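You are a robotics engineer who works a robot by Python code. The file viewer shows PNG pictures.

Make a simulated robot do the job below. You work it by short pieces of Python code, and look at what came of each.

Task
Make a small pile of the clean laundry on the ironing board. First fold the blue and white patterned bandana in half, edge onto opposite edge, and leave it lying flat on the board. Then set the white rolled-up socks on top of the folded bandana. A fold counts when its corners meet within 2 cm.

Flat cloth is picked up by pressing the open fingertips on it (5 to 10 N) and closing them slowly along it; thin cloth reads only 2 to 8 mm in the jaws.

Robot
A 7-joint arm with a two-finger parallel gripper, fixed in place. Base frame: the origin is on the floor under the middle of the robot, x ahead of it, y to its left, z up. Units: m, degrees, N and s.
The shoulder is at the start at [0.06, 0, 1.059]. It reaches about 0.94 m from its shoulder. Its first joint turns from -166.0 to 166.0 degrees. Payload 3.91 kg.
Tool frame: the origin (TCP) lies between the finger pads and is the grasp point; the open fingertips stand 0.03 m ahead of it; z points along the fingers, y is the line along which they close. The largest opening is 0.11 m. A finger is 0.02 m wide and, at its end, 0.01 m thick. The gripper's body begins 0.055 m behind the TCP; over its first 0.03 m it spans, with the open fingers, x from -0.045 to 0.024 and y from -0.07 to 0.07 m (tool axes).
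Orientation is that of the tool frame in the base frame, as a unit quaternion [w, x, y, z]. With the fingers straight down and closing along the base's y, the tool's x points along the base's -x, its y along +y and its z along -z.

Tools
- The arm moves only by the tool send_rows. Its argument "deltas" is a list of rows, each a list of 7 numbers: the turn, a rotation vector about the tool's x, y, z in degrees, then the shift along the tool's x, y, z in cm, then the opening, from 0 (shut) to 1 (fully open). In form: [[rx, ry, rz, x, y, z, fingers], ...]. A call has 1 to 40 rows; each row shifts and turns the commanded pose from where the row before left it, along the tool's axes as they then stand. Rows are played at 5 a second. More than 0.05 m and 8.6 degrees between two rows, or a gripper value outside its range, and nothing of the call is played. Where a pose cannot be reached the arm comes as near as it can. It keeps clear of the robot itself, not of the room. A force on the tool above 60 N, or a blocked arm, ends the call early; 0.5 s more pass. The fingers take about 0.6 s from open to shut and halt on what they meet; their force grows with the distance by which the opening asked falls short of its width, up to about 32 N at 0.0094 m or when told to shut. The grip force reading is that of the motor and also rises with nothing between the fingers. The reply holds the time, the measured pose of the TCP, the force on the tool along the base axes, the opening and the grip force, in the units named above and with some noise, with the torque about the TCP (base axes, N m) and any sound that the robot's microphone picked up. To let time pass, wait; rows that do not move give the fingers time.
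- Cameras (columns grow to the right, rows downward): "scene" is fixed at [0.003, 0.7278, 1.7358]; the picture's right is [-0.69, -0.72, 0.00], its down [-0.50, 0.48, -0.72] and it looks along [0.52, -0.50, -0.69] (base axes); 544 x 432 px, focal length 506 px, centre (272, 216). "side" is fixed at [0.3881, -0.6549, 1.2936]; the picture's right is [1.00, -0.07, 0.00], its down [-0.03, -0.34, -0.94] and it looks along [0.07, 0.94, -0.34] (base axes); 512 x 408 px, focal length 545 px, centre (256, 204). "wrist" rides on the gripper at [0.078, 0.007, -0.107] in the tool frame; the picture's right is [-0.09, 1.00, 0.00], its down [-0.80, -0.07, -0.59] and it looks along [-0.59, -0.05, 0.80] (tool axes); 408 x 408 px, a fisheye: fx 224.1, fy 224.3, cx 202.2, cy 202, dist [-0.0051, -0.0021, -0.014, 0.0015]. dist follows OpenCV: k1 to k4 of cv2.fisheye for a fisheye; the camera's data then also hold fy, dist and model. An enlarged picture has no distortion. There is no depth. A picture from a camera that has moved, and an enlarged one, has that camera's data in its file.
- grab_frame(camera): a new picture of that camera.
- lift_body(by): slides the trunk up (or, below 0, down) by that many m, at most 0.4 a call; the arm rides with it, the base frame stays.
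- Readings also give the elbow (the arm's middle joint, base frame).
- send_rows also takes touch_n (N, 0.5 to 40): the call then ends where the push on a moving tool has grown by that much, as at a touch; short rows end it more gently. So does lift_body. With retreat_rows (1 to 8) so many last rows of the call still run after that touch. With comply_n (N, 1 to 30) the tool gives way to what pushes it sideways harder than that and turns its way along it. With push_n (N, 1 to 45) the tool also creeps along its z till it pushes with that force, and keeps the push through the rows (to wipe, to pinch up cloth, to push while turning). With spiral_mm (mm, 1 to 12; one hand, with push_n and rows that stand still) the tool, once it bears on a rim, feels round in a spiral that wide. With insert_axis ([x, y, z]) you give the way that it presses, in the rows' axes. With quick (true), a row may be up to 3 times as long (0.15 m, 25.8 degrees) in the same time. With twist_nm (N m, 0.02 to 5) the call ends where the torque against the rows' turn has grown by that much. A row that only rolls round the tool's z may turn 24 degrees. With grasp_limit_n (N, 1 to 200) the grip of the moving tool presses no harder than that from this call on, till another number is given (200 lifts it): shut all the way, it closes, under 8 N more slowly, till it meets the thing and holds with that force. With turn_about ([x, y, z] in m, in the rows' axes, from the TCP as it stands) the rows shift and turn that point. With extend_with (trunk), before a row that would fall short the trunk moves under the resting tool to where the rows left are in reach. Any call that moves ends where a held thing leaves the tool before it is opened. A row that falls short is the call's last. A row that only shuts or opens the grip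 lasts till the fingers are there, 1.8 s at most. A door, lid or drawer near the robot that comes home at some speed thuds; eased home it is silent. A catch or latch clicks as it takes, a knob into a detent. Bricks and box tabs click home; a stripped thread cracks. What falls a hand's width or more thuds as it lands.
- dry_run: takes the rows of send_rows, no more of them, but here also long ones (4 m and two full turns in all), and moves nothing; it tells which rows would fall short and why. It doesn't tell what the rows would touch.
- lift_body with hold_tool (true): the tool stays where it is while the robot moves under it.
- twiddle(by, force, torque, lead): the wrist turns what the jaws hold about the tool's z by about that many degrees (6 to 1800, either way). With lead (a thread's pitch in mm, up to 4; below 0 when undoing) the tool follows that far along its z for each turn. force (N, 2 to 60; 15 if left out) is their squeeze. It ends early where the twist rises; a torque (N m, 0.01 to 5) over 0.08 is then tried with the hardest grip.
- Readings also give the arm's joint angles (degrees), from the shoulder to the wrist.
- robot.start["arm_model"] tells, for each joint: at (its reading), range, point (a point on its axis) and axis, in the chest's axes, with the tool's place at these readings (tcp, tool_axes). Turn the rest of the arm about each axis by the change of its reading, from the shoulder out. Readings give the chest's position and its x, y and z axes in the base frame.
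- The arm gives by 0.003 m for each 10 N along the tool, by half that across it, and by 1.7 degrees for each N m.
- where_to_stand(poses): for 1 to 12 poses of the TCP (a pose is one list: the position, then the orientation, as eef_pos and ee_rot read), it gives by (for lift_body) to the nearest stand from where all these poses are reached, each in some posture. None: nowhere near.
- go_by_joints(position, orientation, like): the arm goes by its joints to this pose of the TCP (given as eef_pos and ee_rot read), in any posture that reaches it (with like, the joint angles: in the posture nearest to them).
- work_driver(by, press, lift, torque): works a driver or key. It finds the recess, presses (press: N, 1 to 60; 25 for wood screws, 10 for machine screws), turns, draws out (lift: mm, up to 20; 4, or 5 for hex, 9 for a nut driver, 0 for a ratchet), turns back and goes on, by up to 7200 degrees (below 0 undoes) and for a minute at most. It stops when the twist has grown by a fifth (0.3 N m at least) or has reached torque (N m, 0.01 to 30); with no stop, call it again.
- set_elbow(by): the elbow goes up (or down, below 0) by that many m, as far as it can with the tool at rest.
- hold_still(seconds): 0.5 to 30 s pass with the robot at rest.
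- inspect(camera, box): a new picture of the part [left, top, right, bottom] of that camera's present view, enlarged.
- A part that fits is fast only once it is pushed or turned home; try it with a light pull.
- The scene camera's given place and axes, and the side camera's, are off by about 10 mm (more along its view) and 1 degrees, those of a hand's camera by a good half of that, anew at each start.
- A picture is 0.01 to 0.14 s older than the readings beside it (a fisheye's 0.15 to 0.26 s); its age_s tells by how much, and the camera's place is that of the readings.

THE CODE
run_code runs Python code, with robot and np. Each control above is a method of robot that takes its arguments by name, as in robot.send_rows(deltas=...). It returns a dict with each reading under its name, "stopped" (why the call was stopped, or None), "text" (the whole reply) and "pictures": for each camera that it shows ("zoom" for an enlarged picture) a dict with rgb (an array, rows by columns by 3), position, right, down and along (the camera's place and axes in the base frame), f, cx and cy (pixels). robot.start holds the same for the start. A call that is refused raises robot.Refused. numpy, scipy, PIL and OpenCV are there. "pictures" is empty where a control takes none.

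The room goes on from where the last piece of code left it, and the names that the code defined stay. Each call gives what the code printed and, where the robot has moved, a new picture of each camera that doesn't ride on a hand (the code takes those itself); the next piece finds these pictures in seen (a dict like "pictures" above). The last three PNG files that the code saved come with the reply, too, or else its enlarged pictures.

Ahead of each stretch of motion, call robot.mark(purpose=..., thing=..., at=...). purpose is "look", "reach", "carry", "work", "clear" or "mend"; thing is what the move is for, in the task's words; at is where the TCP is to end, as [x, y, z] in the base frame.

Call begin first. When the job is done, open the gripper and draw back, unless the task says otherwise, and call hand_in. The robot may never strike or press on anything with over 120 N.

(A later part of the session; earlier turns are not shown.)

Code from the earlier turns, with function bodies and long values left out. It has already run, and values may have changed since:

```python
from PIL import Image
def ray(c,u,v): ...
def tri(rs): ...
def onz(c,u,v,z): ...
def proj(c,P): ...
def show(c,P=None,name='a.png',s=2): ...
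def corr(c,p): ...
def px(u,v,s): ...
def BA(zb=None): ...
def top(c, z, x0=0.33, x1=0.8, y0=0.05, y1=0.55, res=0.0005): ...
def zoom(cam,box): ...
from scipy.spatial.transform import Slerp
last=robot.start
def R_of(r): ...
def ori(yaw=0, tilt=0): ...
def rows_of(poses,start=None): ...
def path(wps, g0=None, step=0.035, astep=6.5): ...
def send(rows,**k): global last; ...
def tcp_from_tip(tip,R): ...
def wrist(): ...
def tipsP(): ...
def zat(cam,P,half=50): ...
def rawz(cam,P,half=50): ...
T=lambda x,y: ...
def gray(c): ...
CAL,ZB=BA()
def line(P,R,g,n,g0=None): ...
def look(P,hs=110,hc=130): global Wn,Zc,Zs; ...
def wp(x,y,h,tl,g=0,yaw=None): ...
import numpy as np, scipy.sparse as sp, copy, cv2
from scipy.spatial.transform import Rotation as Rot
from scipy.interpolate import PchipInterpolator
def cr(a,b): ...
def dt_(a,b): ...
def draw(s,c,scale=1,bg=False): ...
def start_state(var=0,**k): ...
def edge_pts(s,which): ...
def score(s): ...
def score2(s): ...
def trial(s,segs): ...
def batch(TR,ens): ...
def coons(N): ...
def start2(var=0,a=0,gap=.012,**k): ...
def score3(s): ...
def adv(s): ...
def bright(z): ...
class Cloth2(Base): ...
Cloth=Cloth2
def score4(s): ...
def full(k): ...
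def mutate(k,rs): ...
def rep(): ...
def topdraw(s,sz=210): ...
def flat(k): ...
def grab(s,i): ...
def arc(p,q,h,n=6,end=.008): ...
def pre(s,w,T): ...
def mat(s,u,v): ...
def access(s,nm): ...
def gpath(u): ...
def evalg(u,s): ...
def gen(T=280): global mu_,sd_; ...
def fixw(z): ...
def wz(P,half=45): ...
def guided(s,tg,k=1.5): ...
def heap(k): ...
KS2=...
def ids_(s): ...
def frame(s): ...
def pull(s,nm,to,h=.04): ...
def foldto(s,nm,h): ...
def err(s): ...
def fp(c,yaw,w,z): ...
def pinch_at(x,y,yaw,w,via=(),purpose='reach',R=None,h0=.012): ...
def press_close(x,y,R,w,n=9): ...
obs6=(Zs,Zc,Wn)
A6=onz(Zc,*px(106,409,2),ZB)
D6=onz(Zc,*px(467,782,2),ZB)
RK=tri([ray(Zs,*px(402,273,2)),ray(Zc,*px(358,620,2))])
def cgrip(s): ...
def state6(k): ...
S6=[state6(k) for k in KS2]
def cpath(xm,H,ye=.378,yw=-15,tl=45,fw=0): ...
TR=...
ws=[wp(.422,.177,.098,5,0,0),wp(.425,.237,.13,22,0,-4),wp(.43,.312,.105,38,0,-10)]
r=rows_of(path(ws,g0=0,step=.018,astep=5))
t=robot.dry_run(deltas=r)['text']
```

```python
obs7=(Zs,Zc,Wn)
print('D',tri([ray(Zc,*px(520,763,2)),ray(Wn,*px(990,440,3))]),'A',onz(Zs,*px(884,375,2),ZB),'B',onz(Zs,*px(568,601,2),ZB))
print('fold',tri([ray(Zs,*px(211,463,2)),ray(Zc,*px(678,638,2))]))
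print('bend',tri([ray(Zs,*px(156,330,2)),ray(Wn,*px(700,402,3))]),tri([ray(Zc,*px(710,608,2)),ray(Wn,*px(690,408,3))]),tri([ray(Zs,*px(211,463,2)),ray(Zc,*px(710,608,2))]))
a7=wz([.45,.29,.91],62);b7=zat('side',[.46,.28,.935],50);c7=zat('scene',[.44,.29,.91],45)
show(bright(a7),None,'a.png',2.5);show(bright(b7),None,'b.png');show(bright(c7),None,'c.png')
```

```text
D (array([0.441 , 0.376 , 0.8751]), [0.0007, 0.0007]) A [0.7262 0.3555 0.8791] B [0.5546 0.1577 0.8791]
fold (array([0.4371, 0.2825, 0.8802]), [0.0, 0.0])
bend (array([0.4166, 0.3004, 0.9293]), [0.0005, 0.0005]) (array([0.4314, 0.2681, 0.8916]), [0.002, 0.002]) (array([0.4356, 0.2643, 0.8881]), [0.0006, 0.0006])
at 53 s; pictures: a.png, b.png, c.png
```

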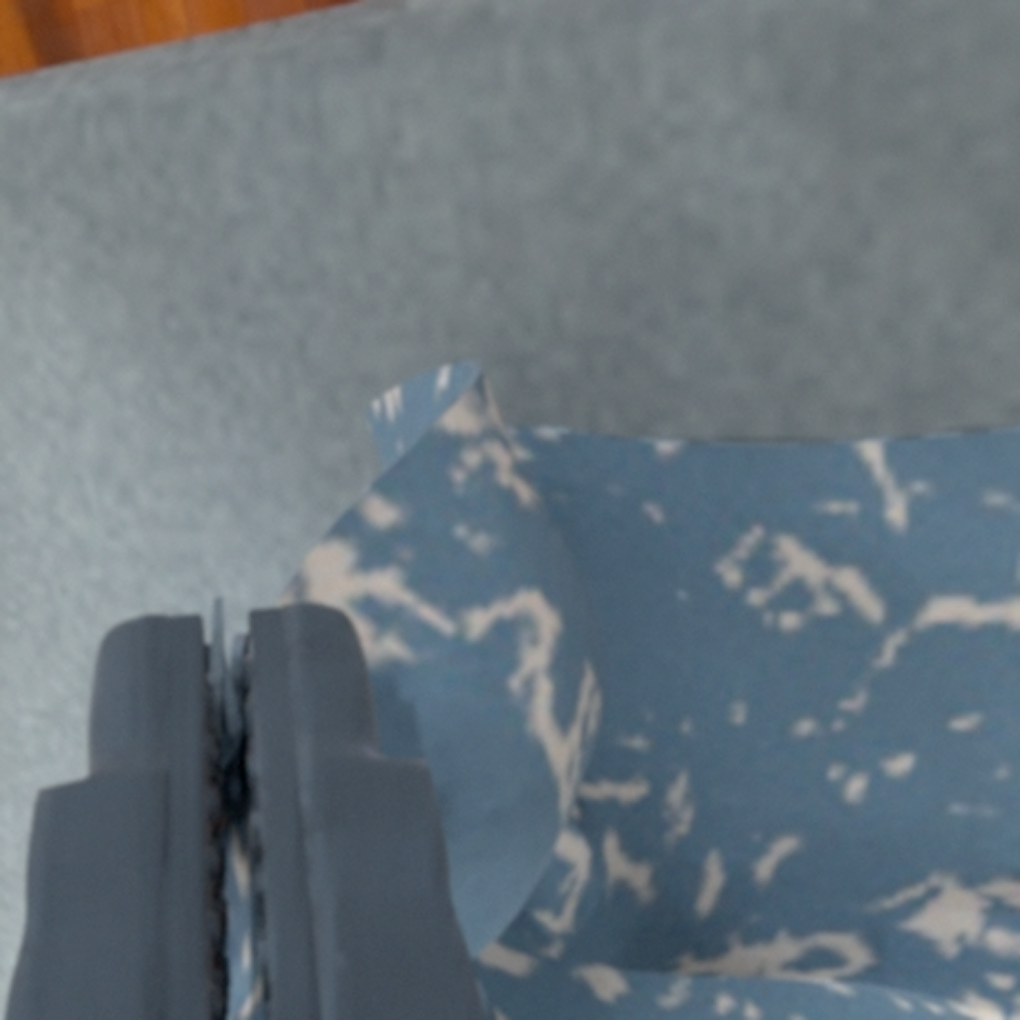

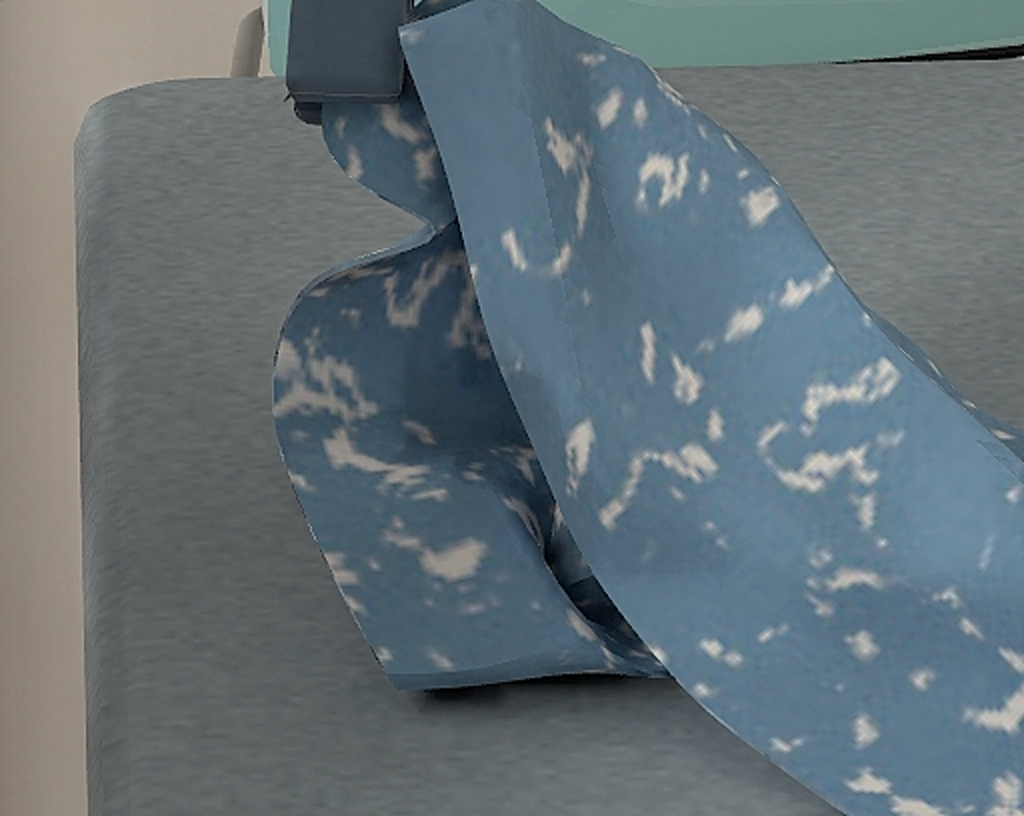

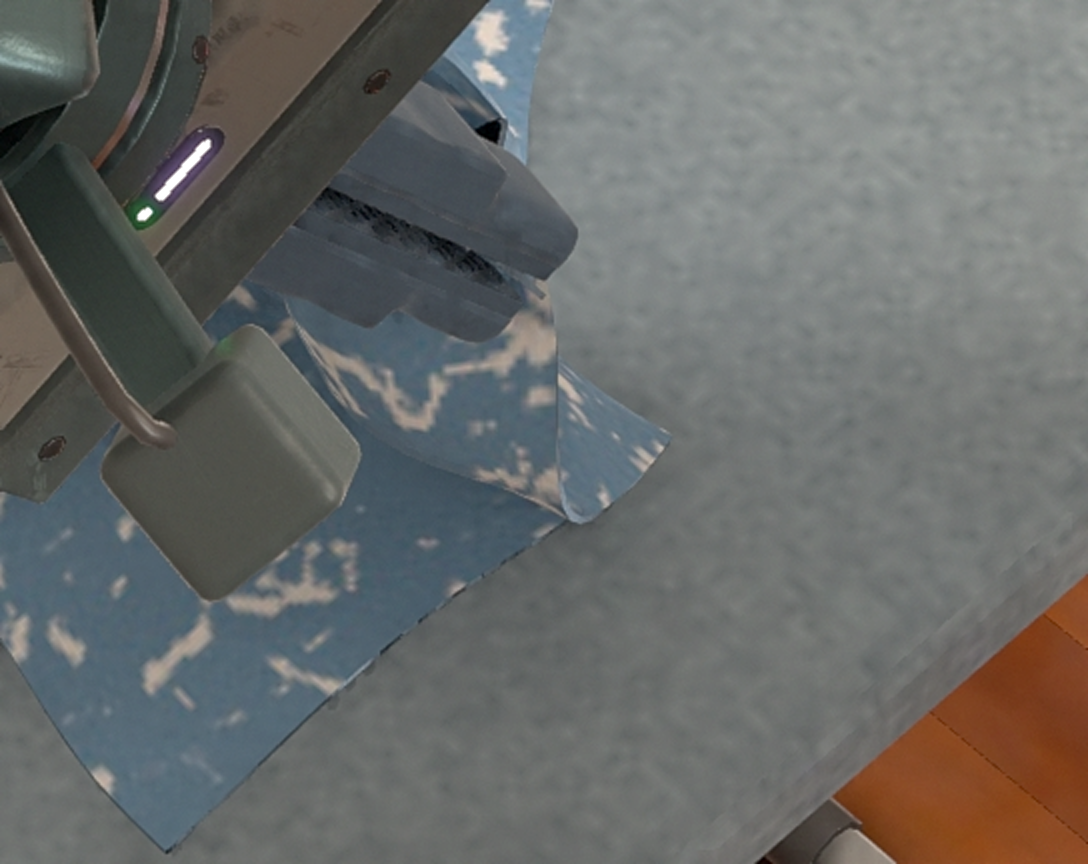

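```python
def tgrip(s):
    h=s.h;return [0,1,2],[[-.011,-.002,.002],[-.003,0,h*.9],[-.002,.003,-.004]]
def guide_ids(s,ids,P,k=3):
    ids=np.array(ids);P=np.array(P,float)
    def g(x):
        f=np.zeros_like(x);f[ids]=k*(P-x[ids]);return f
    s.guide=g
print('M2 now',onz(Zs,*px(876,462,2),ZB+.003))
def state7(k):
    s=Cloth(**{a:b for a,b in k.items() if a not in('var','a','gap')});N=s.N;x=s.x
    x[:]=Rot.from_euler('z',-4,degrees=True).apply(x-x[-1])+[A6[0],A6[1],0]
    w=np.clip((.535-.25*(.366-x[:,1])-x[:,0])/.08+.5,0,1);x[:,0]+=(.0155+.09*(.37-x[:,1]))*w;x[:,2]+=(.021+.06*(.37-x[:,1]))*np.sin(np.pi*w)**2
    guided(s,dict(A=[.726,.3555,0],D=[.441,.376,0]),5)
    ids,of=tgrip(s);s.pinch(ids,[.44,.11,.003],of,.4)
    s.move([(.41,.151,.04,-5),(.422,.177,.098,5,0),(.425,.237,.13,22,-4),(.43,.312,.105,38,-10)],2.2)
    guided(s,dict(A=[.726,.3555,0],D=[.441,.376,0],B=[.555,.158,0]),3);s.wait(.3);s.guide=None;s.wait(.2);return s
S7=[state7(k) for k in KS2]
Image.fromarray(np.hstack([np.vstack([cv2.resize(c['rgb'],(272,216)) for c in obs7])]+[np.vstack([draw(s,c,.8) for c in obs7]) for s in S7])).save('c.png')
def loop(xb,yb,hb,H,xe=.437,ye=.338,tl=50):
    return [([(.43,.245,.115,20,-5),((xb+.43)/2,yb+.025,.10,0,0),(xb,yb,hb,-5,0)],1.4),([(xb+.005,.22,H,18,-3),(xb*.3+xe*.7,.295,H*.8,38,-6),(xe,ye,.012,tl,-8)],1.8)]
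TR={'direct':[([(.437,.338,.012,50,-8)],1.2)],'l1':loop(.42,.16,.07,.08),'l2':loop(.42,.18,.06,.07),'l3':loop(.42,.14,.06,.08),'l4':loop(.405,.16,.06,.07),'l5':loop(.44,.16,.06,.07),'l6':loop(.42,.16,.05,.05),
'short':[([(.425,.24,.095,25,-5),(.42,.205,.065,15,0)],1),([(.425,.27,.055,35,-5),(.437,.338,.012,50,-8)],1.4)]}
batch(TR,S7)
```

```text
M2 now [0.6943 0.2604 0.8821]
direct [(3, 29), (2, 29), (12, 29), (8, 28), (3, 28), (3, 29)]
l1 [(4, 29), (4, 29), (4, 29), (5, 28), (4, 28), (6, 29)]
l2 [(4, 29), (3, 29), (6, 29), (5, 28), (4, 28), (6, 29)]
l3 [(3, 29), (3, 29), (6, 27), (5, 28), (4, 28), (6, 29)]
l4 [(4, 30), (4, 29), (5, 29), (6, 28), (4, 28), (5, 29)]
l5 [(4, 29), (4, 29), (8, 29), (6, 29), (3, 28), (5, 29)]
l6 [(4, 29), (3, 29), (5, 29), (8, 28), (4, 28), (4, 29)]
short [(6, 29), (3, 29), (14, 29), (5, 29), (4, 28), (6, 29)]
at 53 s; pictures: c.png, a.png, b.png
```

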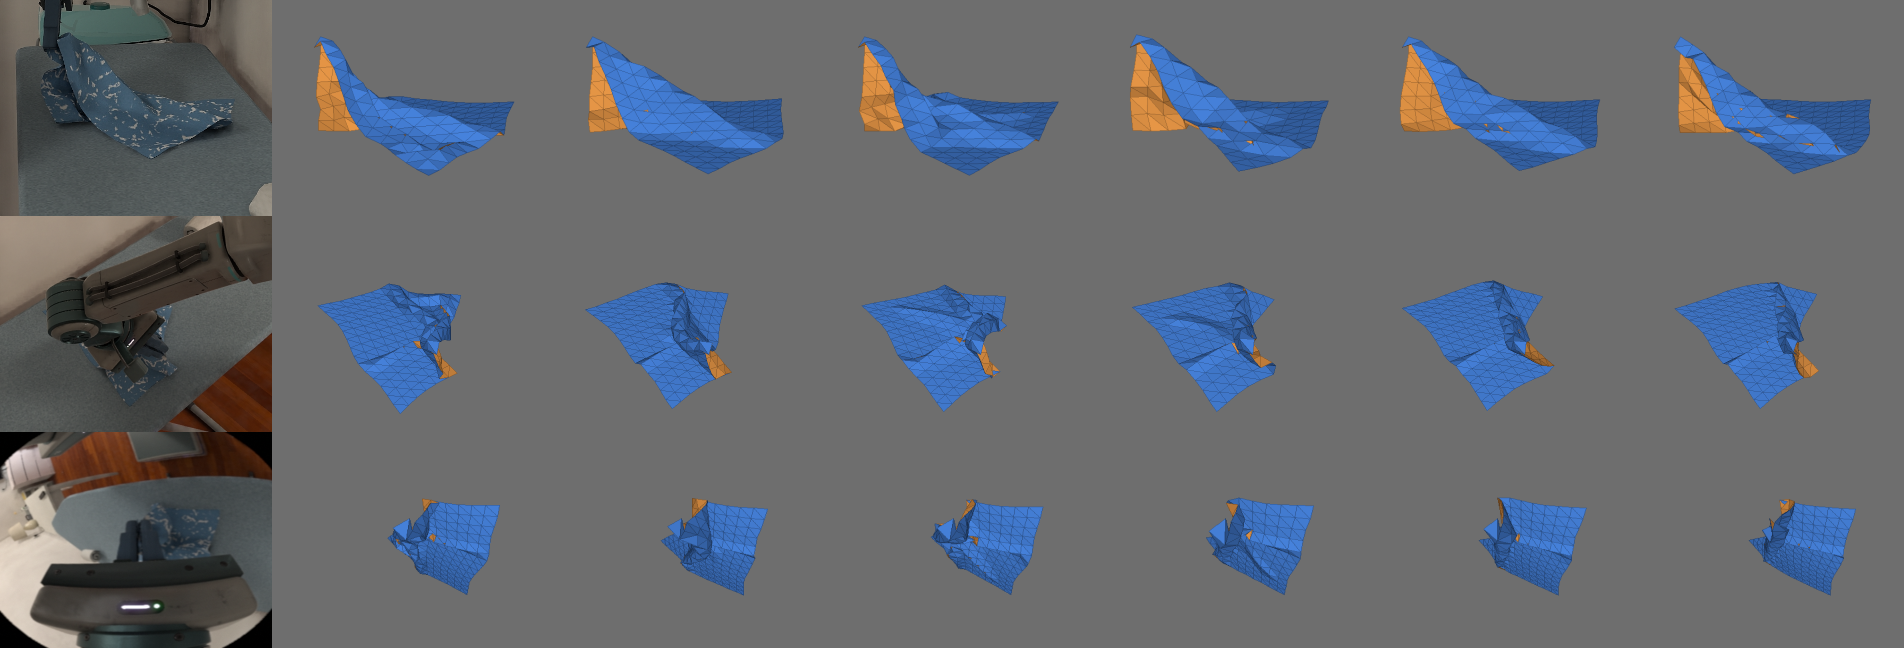

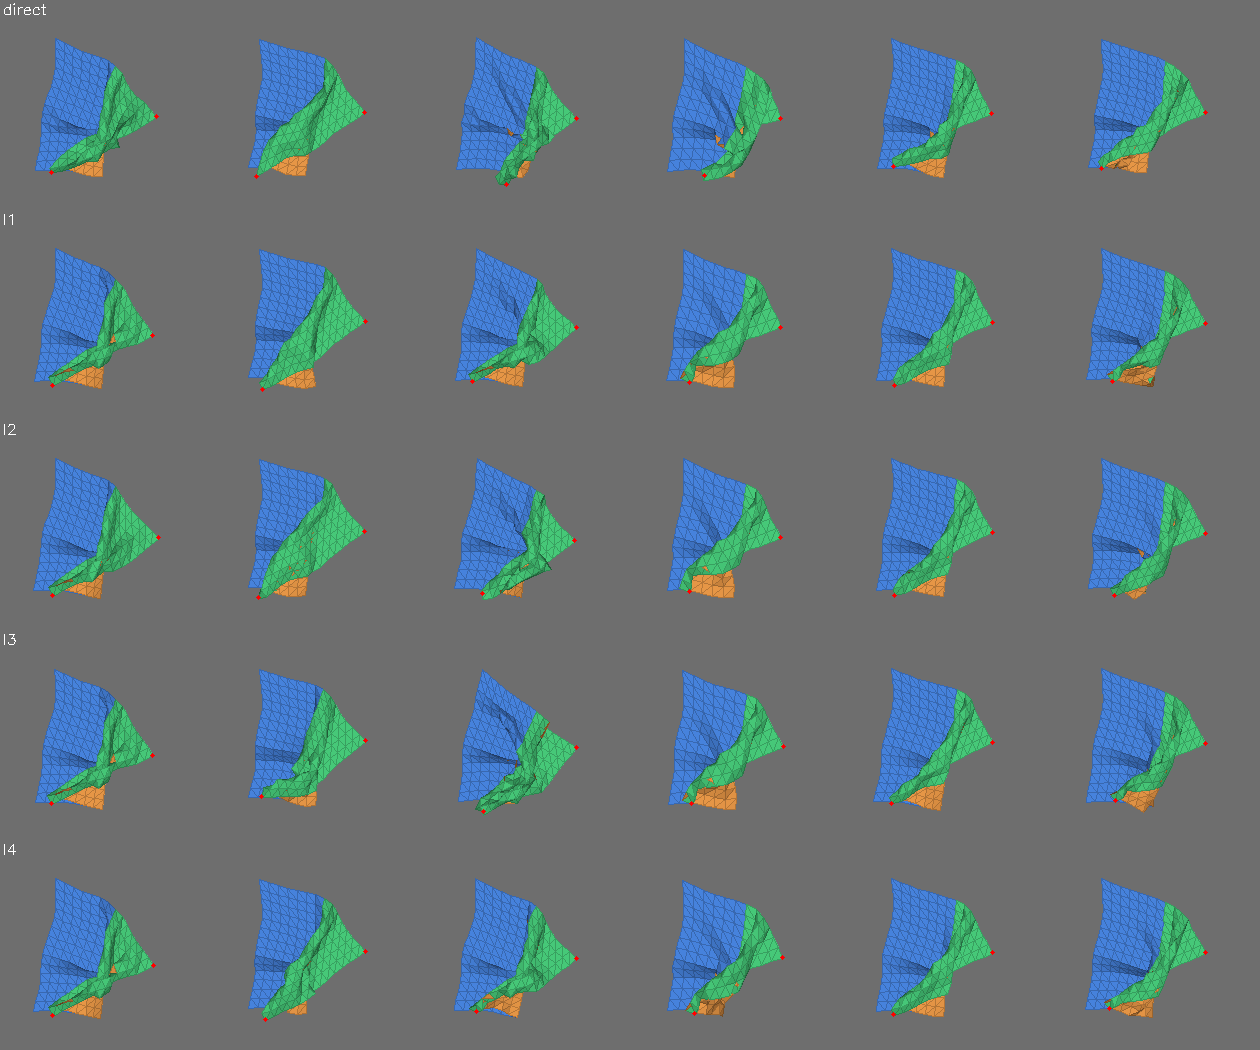

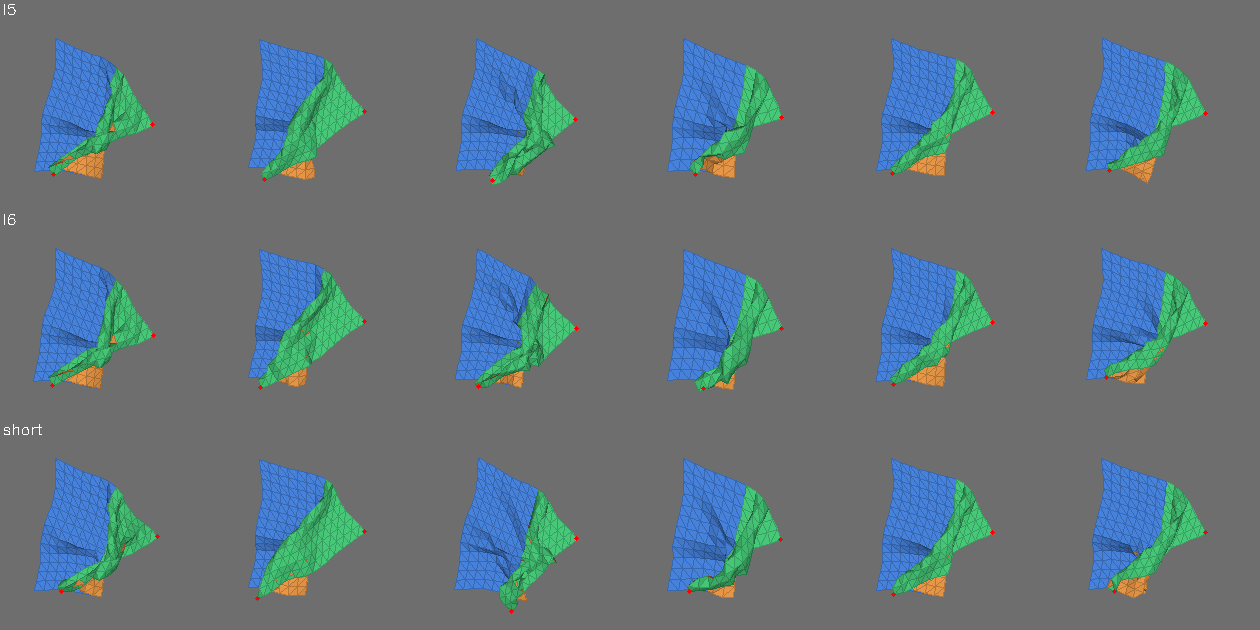

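```python
ws=[wp(.432,.245,.117,20,0,-5),wp(.43,.18,.10,2,0,0),wp(.425,.15,.06,-3,0,0)]
r=rows_of(path(ws,g0=0,step=.018,astep=5));t=robot.dry_run(deltas=r)['text'];assert 'every row' in t
robot.mark(purpose='mend',thing='blue and white patterned bandana',at=[float(v) for v in ws[-1][0]])
send(r)
look([.55,.23,ZB+.02],105,120)
```

```text
{'stopped': None, 'clock': 55.9, 'eef_pos': [0.4258, 0.1483, 0.9666], 'ee_rot': [-0.003, 0.001, 1.0, 0.025], 'force': [-0.5, 0.0, -0.8], 'wrist_torque': [-0.03, 0.01, -0.02], 'grip_width': 0.0029, 'finger_force': 32.5}
at 56 s; pictures: scene, side, a.png, b.png, c.png
```

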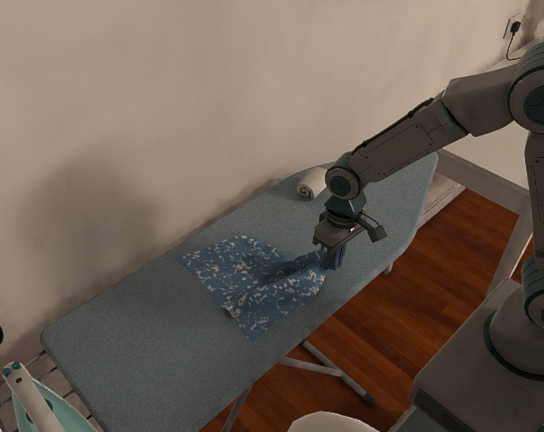

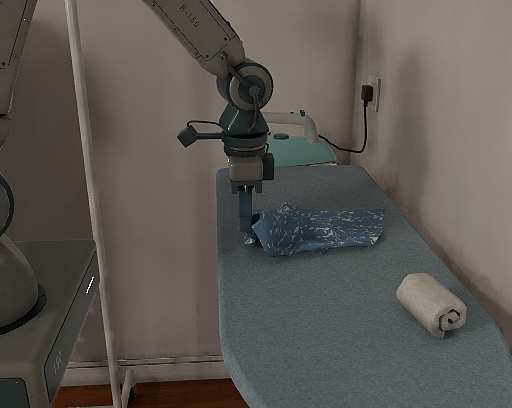

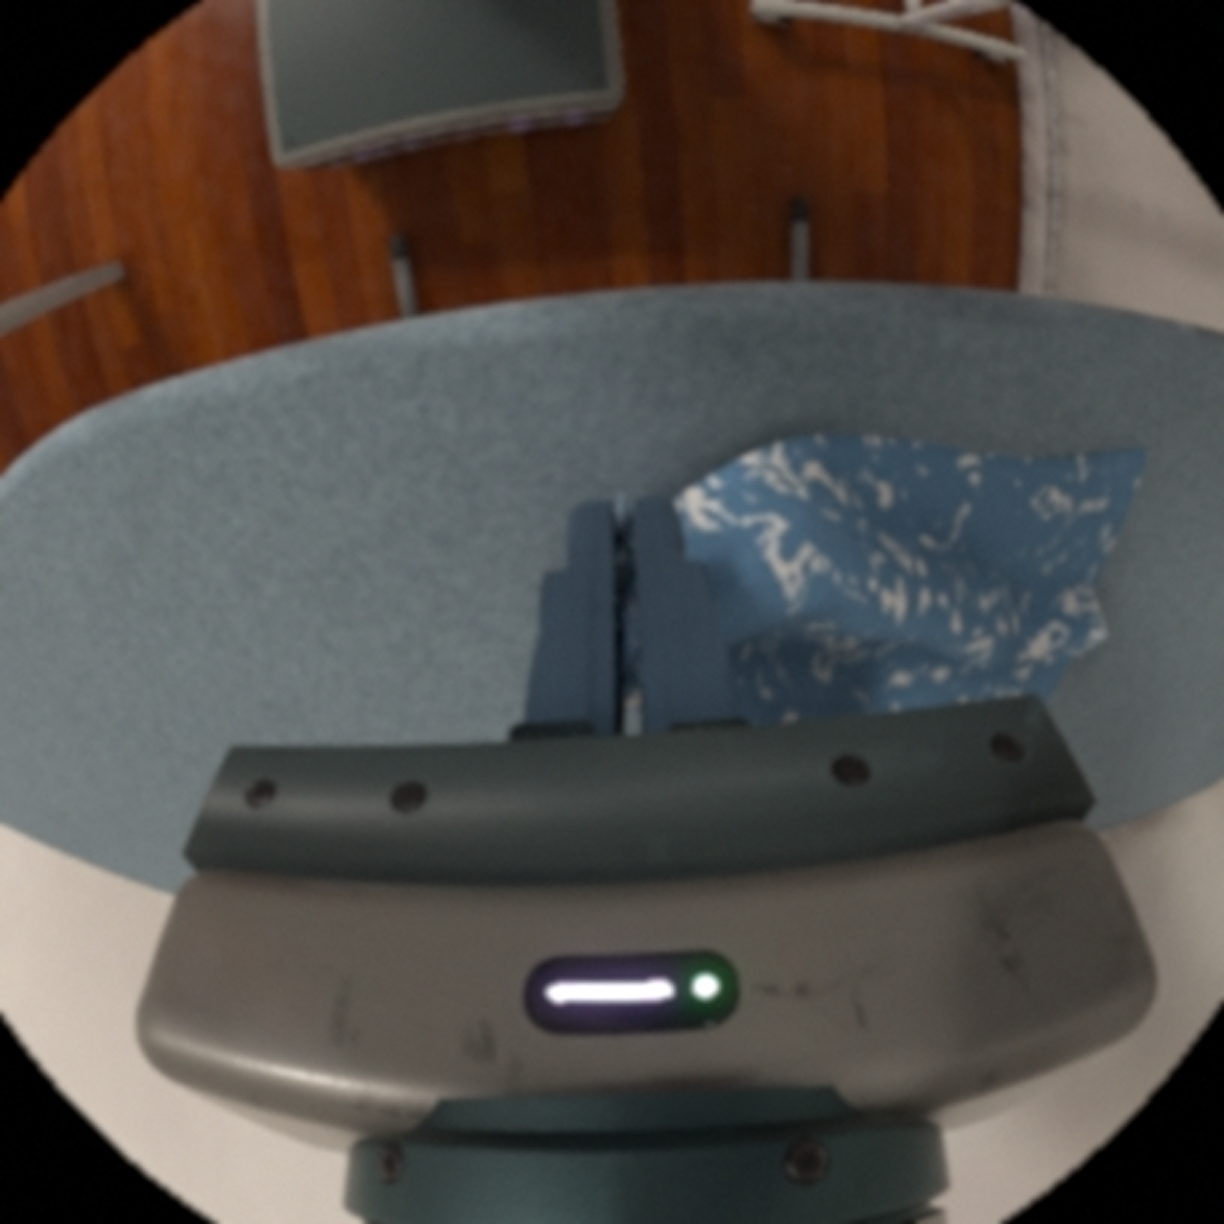

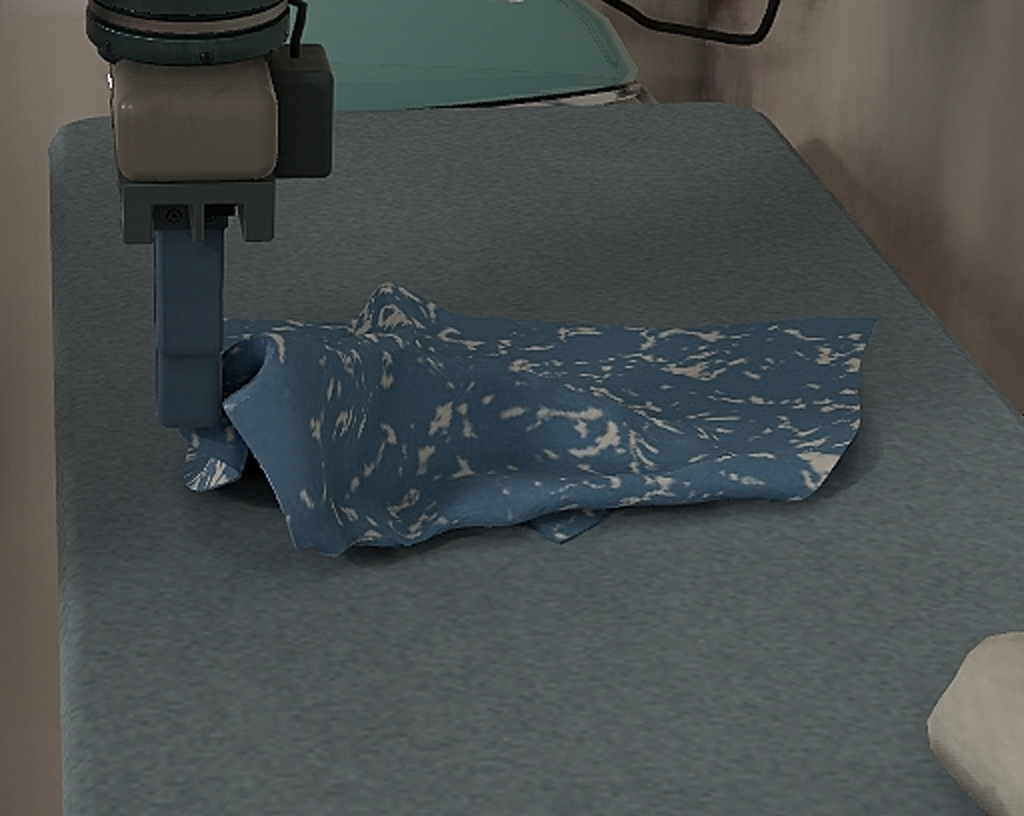

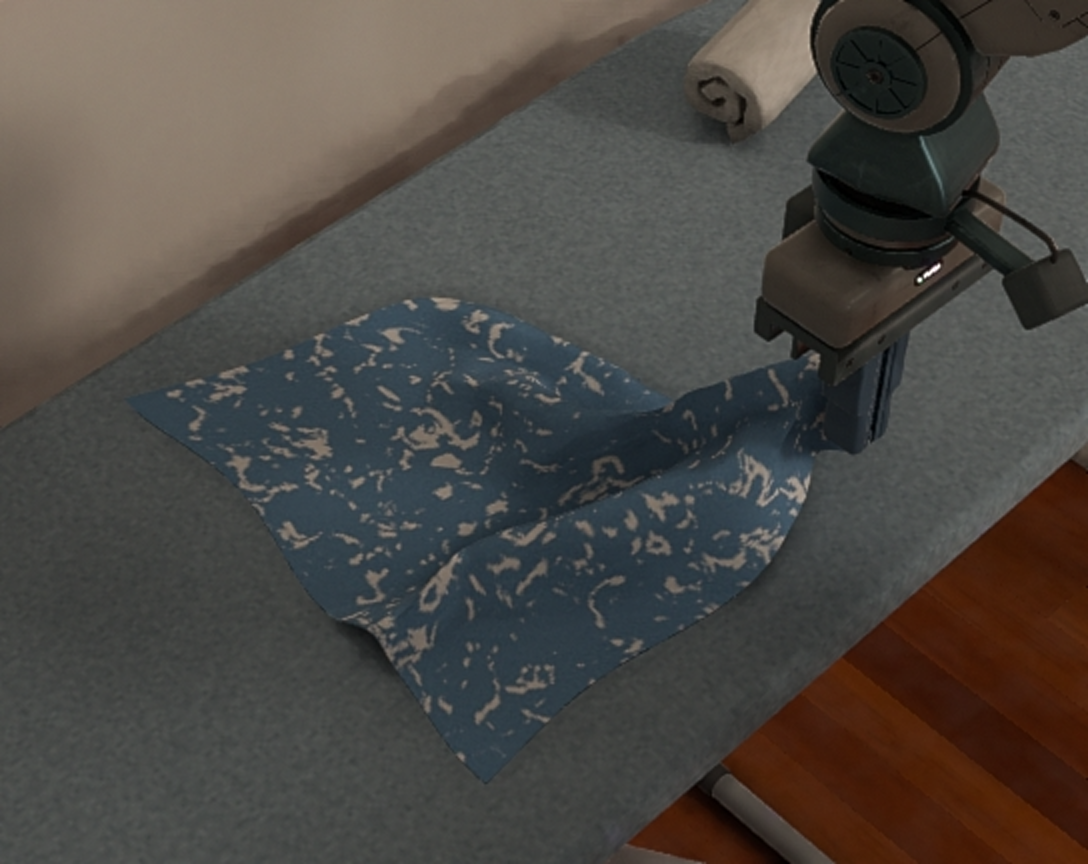

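```python
obs8=(Zs,Zc,Wn)
A8=onz(Zc,*px(126,401,2),ZB);D8=onz(Zc,*px(485,784,2),ZB);print(A8,D8,'B',onz(Zs,*px(562,544,2),ZB),'M2blob',onz(Zc,*px(445,303,2),ZB+.008))
Image.fromarray(top(Zc,ZB,.33,.8,.0,.5)).save('c.png')
def state8(s):
    s=s.copy();guided(s,dict(A=[*A8[:2],0],D=[*D8[:2],0],B=[.555,.158,0]),4)
    s.move([(.432,.245,.115,20,-5),(.43,.18,.098,2,0),(.425,.15,.057,-3,0)],1.4);s.guide=None;s.wait(.2);return s
S8=[state8(s) for s in S7]
def drag2(s,ang=-5):
    N=s.N;ids=np.array([(N-2)*N+N-2,(N-2)*N+N-2-int(round(.09/s.h))])
    tg=Rot.from_euler('z',ang,degrees=True).apply(s.X[ids]-s.X[N-1])+s.x[N-1];tg[:,2]=0
    s.pin=ids;a=s.x[ids].copy();s.run(a+(tg-a)*np.linspace(0,1,2000)[:,None,None]);s.release(.2)
def tpinch(s,nm):
    N=s.N;i=ids_(s)[nm];d=s.x[i+2]-s.x[i];yaw=np.degrees(np.arctan2(d[1],d[0]))-90;_,of=tgrip(s);of=np.array(of)
    if nm=='B': of[:,0]*=-1
    c=(s.x[i]+s.x[i+2])/2;c[2]=.004;s.pinch([i,i+1,i+2],c,Rot.from_euler('z',yaw,degrees=True).apply(of),.4);s.off=of;s.pose[4]=yaw
def cfold(s,H=.075):
    D=s.x[s.N-1].copy();p=s.pose
    s.move([(D[0]-.012,D[1]-.16,H,18,-3),(D[0]-.008,D[1]-.085,H*.8,38,-6)],1.2);D=s.x[s.N-1].copy();s.move([(D[0]-.004,D[1]-.035,.012,50,-8)],.6);s.release(.3)
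def bfold(s,H=.09,tl=0):
    tpinch(s,'B');A=s.x[-1].copy();p=s.pose.copy();q=A[:2]+[-.008,-.035]
    s.move([(*(p[:2]+(q-p[:2])*f+[dx,0]),h,tl*f,p[4]*(1-f)) for f,h,dx in((.15,H*.7,.01),(.5,H,.015),(.82,H*.7,.01))],1.5)
    A=s.x[-1].copy();s.move([(A[0]-.008,A[1]-.035,.012,tl,0)],.6);s.release(.5)
def pipe(s,plan):
    s=s.copy();col=[]
    if plan=='Q1':
        cfold(s);col.append(topdraw(s));drag2(s);col.append(topdraw(s))
    else:
        s.move([(.415,.125,.008,-3,0)],.6);s.release(.3)
        if plan=='Q3': pull(s,'B',(.71,.05),.015);s.release(.2)
        drag2(s);col.append(topdraw(s));tpinch(s,'C');s.move([s.pose+[0,.02,.05,0,0]],.5);cfold(s);col.append(topdraw(s))
    bfold(s);col.append(topdraw(s));print(plan,err(s),end=' ');return np.vstack(col)
R_={p:np.hstack([pipe(s,p) for s in S8]) for p in('Q1','Q2','Q3')}
Image.fromarray(np.vstack([np.hstack([topdraw(s) for s in S8]),R_['Q1']])).save('a.png');Image.fromarray(np.vstack([R_['Q2'],R_['Q3']])).save('b.png')
```

```text
[0.7246 0.3557 0.8791] [0.4335 0.3732 0.8791] B [0.5557 0.1564 0.8791] M2blob [0.659  0.1984 0.8871]
Q1 (161, 73, 45) Q1 (278, 36, 42) Q1 (18, 52, 54) Q1 (88, 73, 29) Q1 (90, 73, 44) Q1 (115, 62, 39) Q2 (28, 75, 42) Q2 (111, 41, 26) Q2 (90, 86, 51) Q2 (100, 62, 28) Q2 (79, 66, 27) Q2 (98, 54, 41) Q3 (85, 121, 38) Q3 (134, 59, 28) Q3 (131, 65, 32) Q3 (102, 61, 28) Q3 (73, 79, 27) Q3 (56, 81, 33)
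at 56 s; pictures: c.png, a.png, b.png
```

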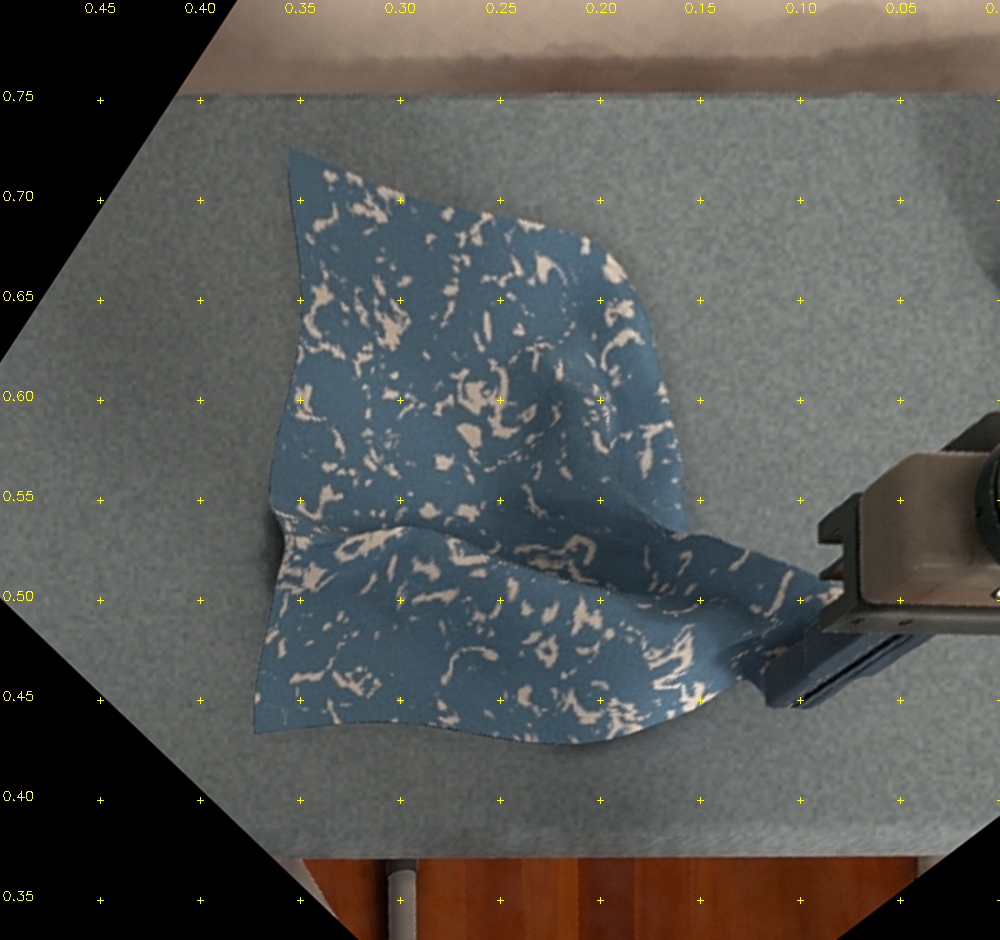

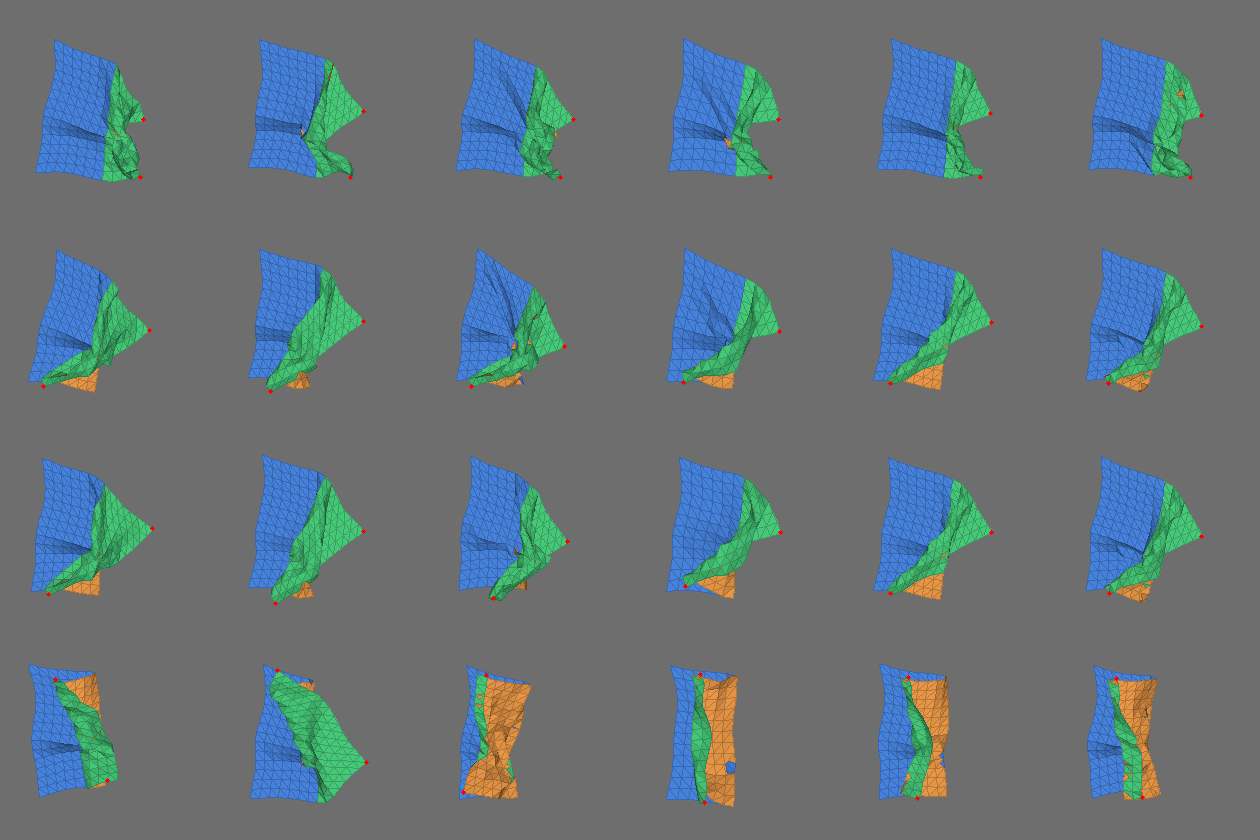

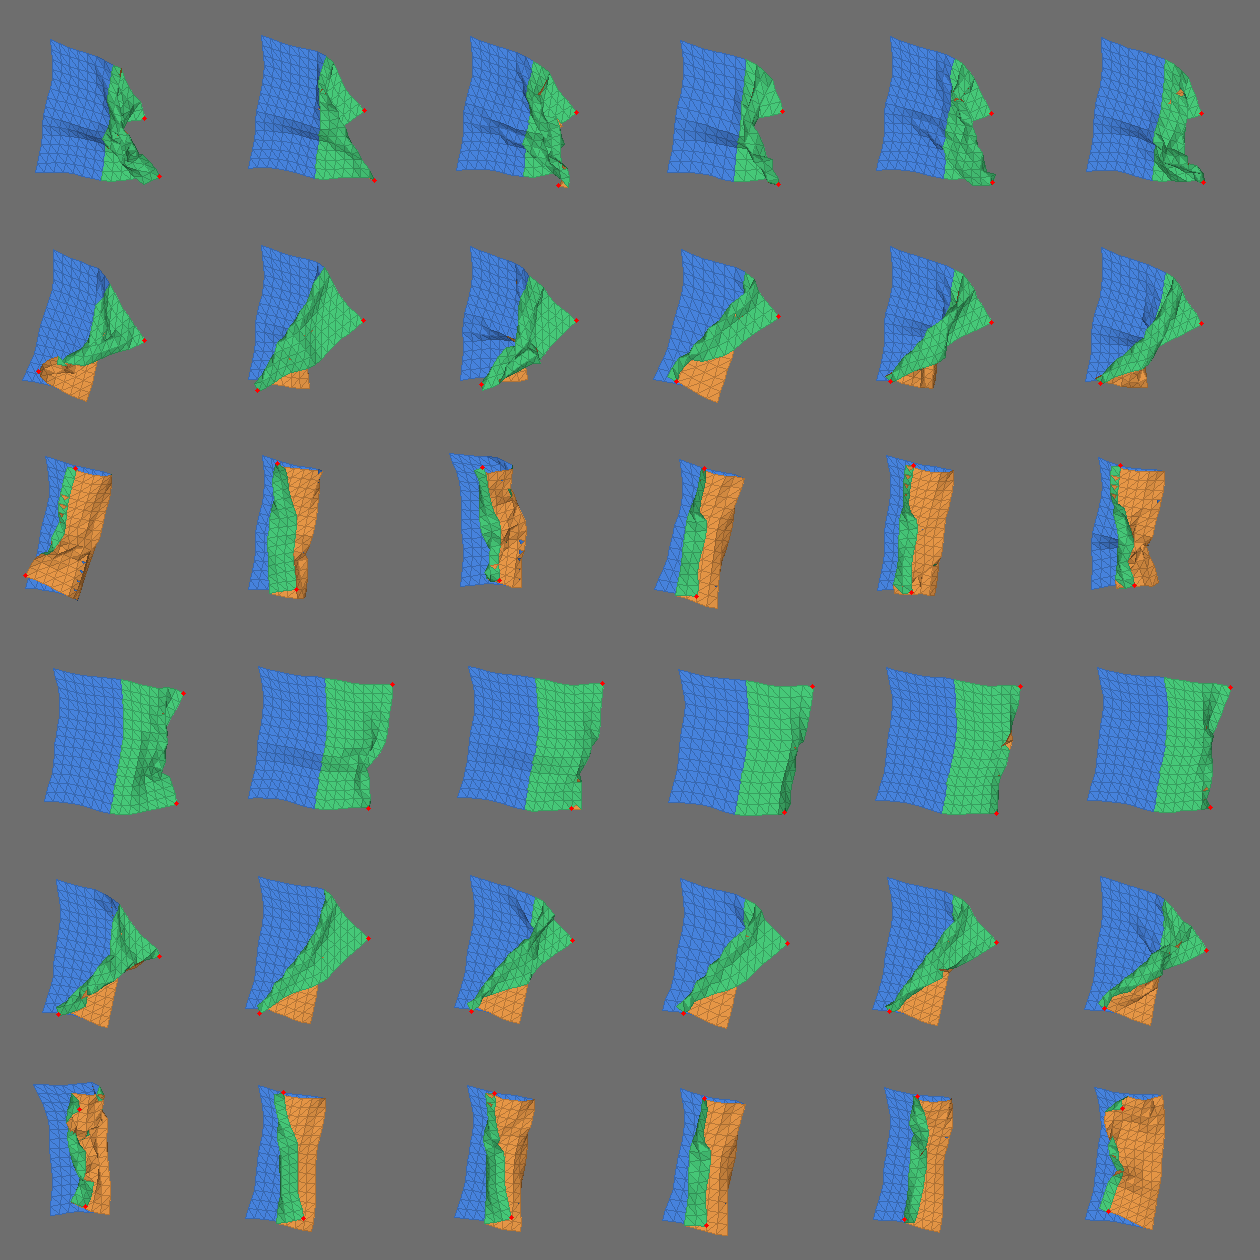

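```python
def moveR(s,wps,T):
    P=np.array([s.pR[0]]+[w[0] for w in wps],float);Q=Rot.concatenate([s.pR[1]]+[w[1] for w in wps])
    t=np.r_[0,np.cumsum(np.maximum(np.linalg.norm(np.diff(P,axis=0),axis=1),np.degrees((Q[:-1].inv()*Q[1:]).magnitude())*.001)+1e-4)]
    u=np.linspace(0,1,int(T/s.dt));u=np.minimum((3*u*u-2*u**3)*t[-1],t[-1])
    s.run(PchipInterpolator(t,P)(u)[:,None]+np.einsum('nij,pj->npi',Slerp(t,Q)(u).as_matrix(),s.off));s.pR=(P[-1],Q[-1])
def RZ(a): return Rot.from_euler('z',a,degrees=True)
def lean(az,t): return RZ(az)*Rot.from_euler('x',-t,degrees=True)*RZ(-az) # wrist leans toward +y turned by az
def gpinch(s,nm,kind):
    N=s.N;i=ids_(s)[nm];du=N if nm in'CD' else -N;dv=1 if nm in'CB' else -1;h=s.h
    if kind=='pt': s.pin=np.array([i]);s.off=np.zeros((1,3));s.pR=(s.x[i].copy(),RZ(0));return 0,np.zeros(2)
    j={'v':i+2*dv,'u':i+2*du,'d':i+du+dv,'c':i+du+dv}[kind];d=s.x[j]-s.x[i];yaw=np.degrees(np.arctan2(-d[0],d[1]));sg=1 if nm in'CA' else -1
    if kind in'uv': ids=[i,(i+j)//2,j];of=[[0,-.002,0],[0,0,h*.97],[0,.002,0]]
    if kind=='d': ids=[i,i+du,i+dv,j];of=[[0,-.002,0],[sg*h*.7,0,h*.69],[-sg*h*.7,0,h*.69],[0,.002,0]]
    if kind=='c': ids=[i,i+du,i+dv,j];of=[[0,-h*.7,h*.69],[sg*.002,0,0],[-sg*.002,0,0],[0,h*.7,h*.69]]
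    c=(s.x[i]+s.x[j])/2;c[2]=.002;s.pinch(ids,c,RZ(yaw).apply(of),.3);s.off=np.array(of);s.pR=(c,RZ(yaw))
    return yaw,np.abs(s.X[j]-s.X[i])[:2]*(.5 if kind=='c' else 1)
def gfold(s,nm,kind,yawe=0,az=0,tl=0,Hf=.8,over=0,ox=0,bow=0,snap=None):
    y0,ins=gpinch(s,nm,kind);j=ids_(s)[{'C':'D','B':'A'}[nm]];sx=1 if nm=='C' else -1;p=s.pR[0].copy()
    def tgt():
        c,ex,ey=frame(s);return s.x[j]*[1,1,0]+sx*ex*(ins[0]-ox)-ey*(ins[1]-over)+[0,0,.012]
    H=Hf*((.15 if nm=='C' else .135)-ins[1]);q=tgt();O=lambda f:lean(az,tl*min(1,f*1.2))*RZ(y0+(yawe-y0)*min(1,f*1.2))
    moveR(s,[((p+(q-p)*f)*[1,1,0]+[-sx*bow*k,0,H*k],O(f)) for f,k in((.15,.7),(.5,1),(.82,.72))],1.2)
    moveR(s,[(tgt(),O(1))],.5);s.release(.35)
def flat2(k):
    s=flat(k);s.x[:,1]-=.03;return s
def cerr(s): c=s.corners();return (int(1000*np.linalg.norm(c['C']-c['D'])),int(1000*np.linalg.norm(c['A']-c['B'])))
KS3=[KS2[i] for i in(0,1,4,5)]
def after1(k,*a,**kw): s=flat2(k);gfold(s,'C',*a,**kw);return s
S1=[after1(k,'pt',Hf=.85,bow=-.01) for k in KS3]
def grid(V,run,fn,per=2):
    rows=[]
    for v in V:
        r=[run(i,v) for i in range(len(KS3))];print(v,[cerr(s) for s in r]);im=np.hstack([topdraw(s,190)[:,20:150] for s in r]);cv2.putText(im,str(v),(2,12),0,.45,(255,255,255));rows.append(im)
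    while len(rows)%3: rows.append(rows[0]*0)
    Image.fromarray(np.vstack([np.hstack(rows[i:i+3]) for i in range(0,len(rows),3)])).save(fn)
def runB(i,v): s=S1[i].copy();gfold(s,'B',*v);return s
grid([('pt',),('v',0,0,0),('v',45,45,45),('v',-45,45,45),('d',45,0,0),('d',0,0,0),('d',-45,0,0),('d',45,45,45),('d',0,45,45),('d',-45,45,45),('d',90,45,45),('d',135,45,45),('u',90,45,45),('u',0,45,45),('u',-90,45,45)],runB,'a.png')
```

```text
('pt',) [(10, 39), (8, 24), (6, 23), (24, 24)]
('v', 0, 0, 0) [(92, 102), (9, 27), (7, 31), (23, 74)]
('v', 45, 45, 45) [(9, 57), (11, 46), (9, 61), (24, 50)]
('v', -45, 45, 45) [(9, 49), (11, 47), (8, 38), (23, 33)]
('d', 45, 0, 0) [(9, 85), (9, 68), (8, 74), (24, 61)]
('d', 0, 0, 0) [(7, 22), (9, 51), (9, 80), (22, 19)]
('d', -45, 0, 0) [(8, 27), (9, 24), (9, 62), (21, 20)]
('d', 45, 45, 45) [(13, 61), (10, 55), (95, 78), (16, 58)]
('d', 0, 45, 45) [(23, 27), (9, 27), (10, 79), (20, 31)]
('d', -45, 45, 45) [(11, 59), (11, 56), (10, 57), (23, 27)]
('d', 90, 45, 45) [(91, 132), (11, 10), (48, 22), (25, 15)]
('d', 135, 45, 45) [(7, 44), (8, 4), (12, 34), (20, 60)]
('u', 90, 45, 45) [(11, 48), (14, 12), (6, 67), (28, 68)]
('u', 0, 45, 45) [(7, 50), (14, 52), (5, 68), (27, 84)]
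('u', -90, 45, 45) [(6, 64), (15, 13), (6, 70), (27, 75)]
at 56 s; pictures: a.png
```

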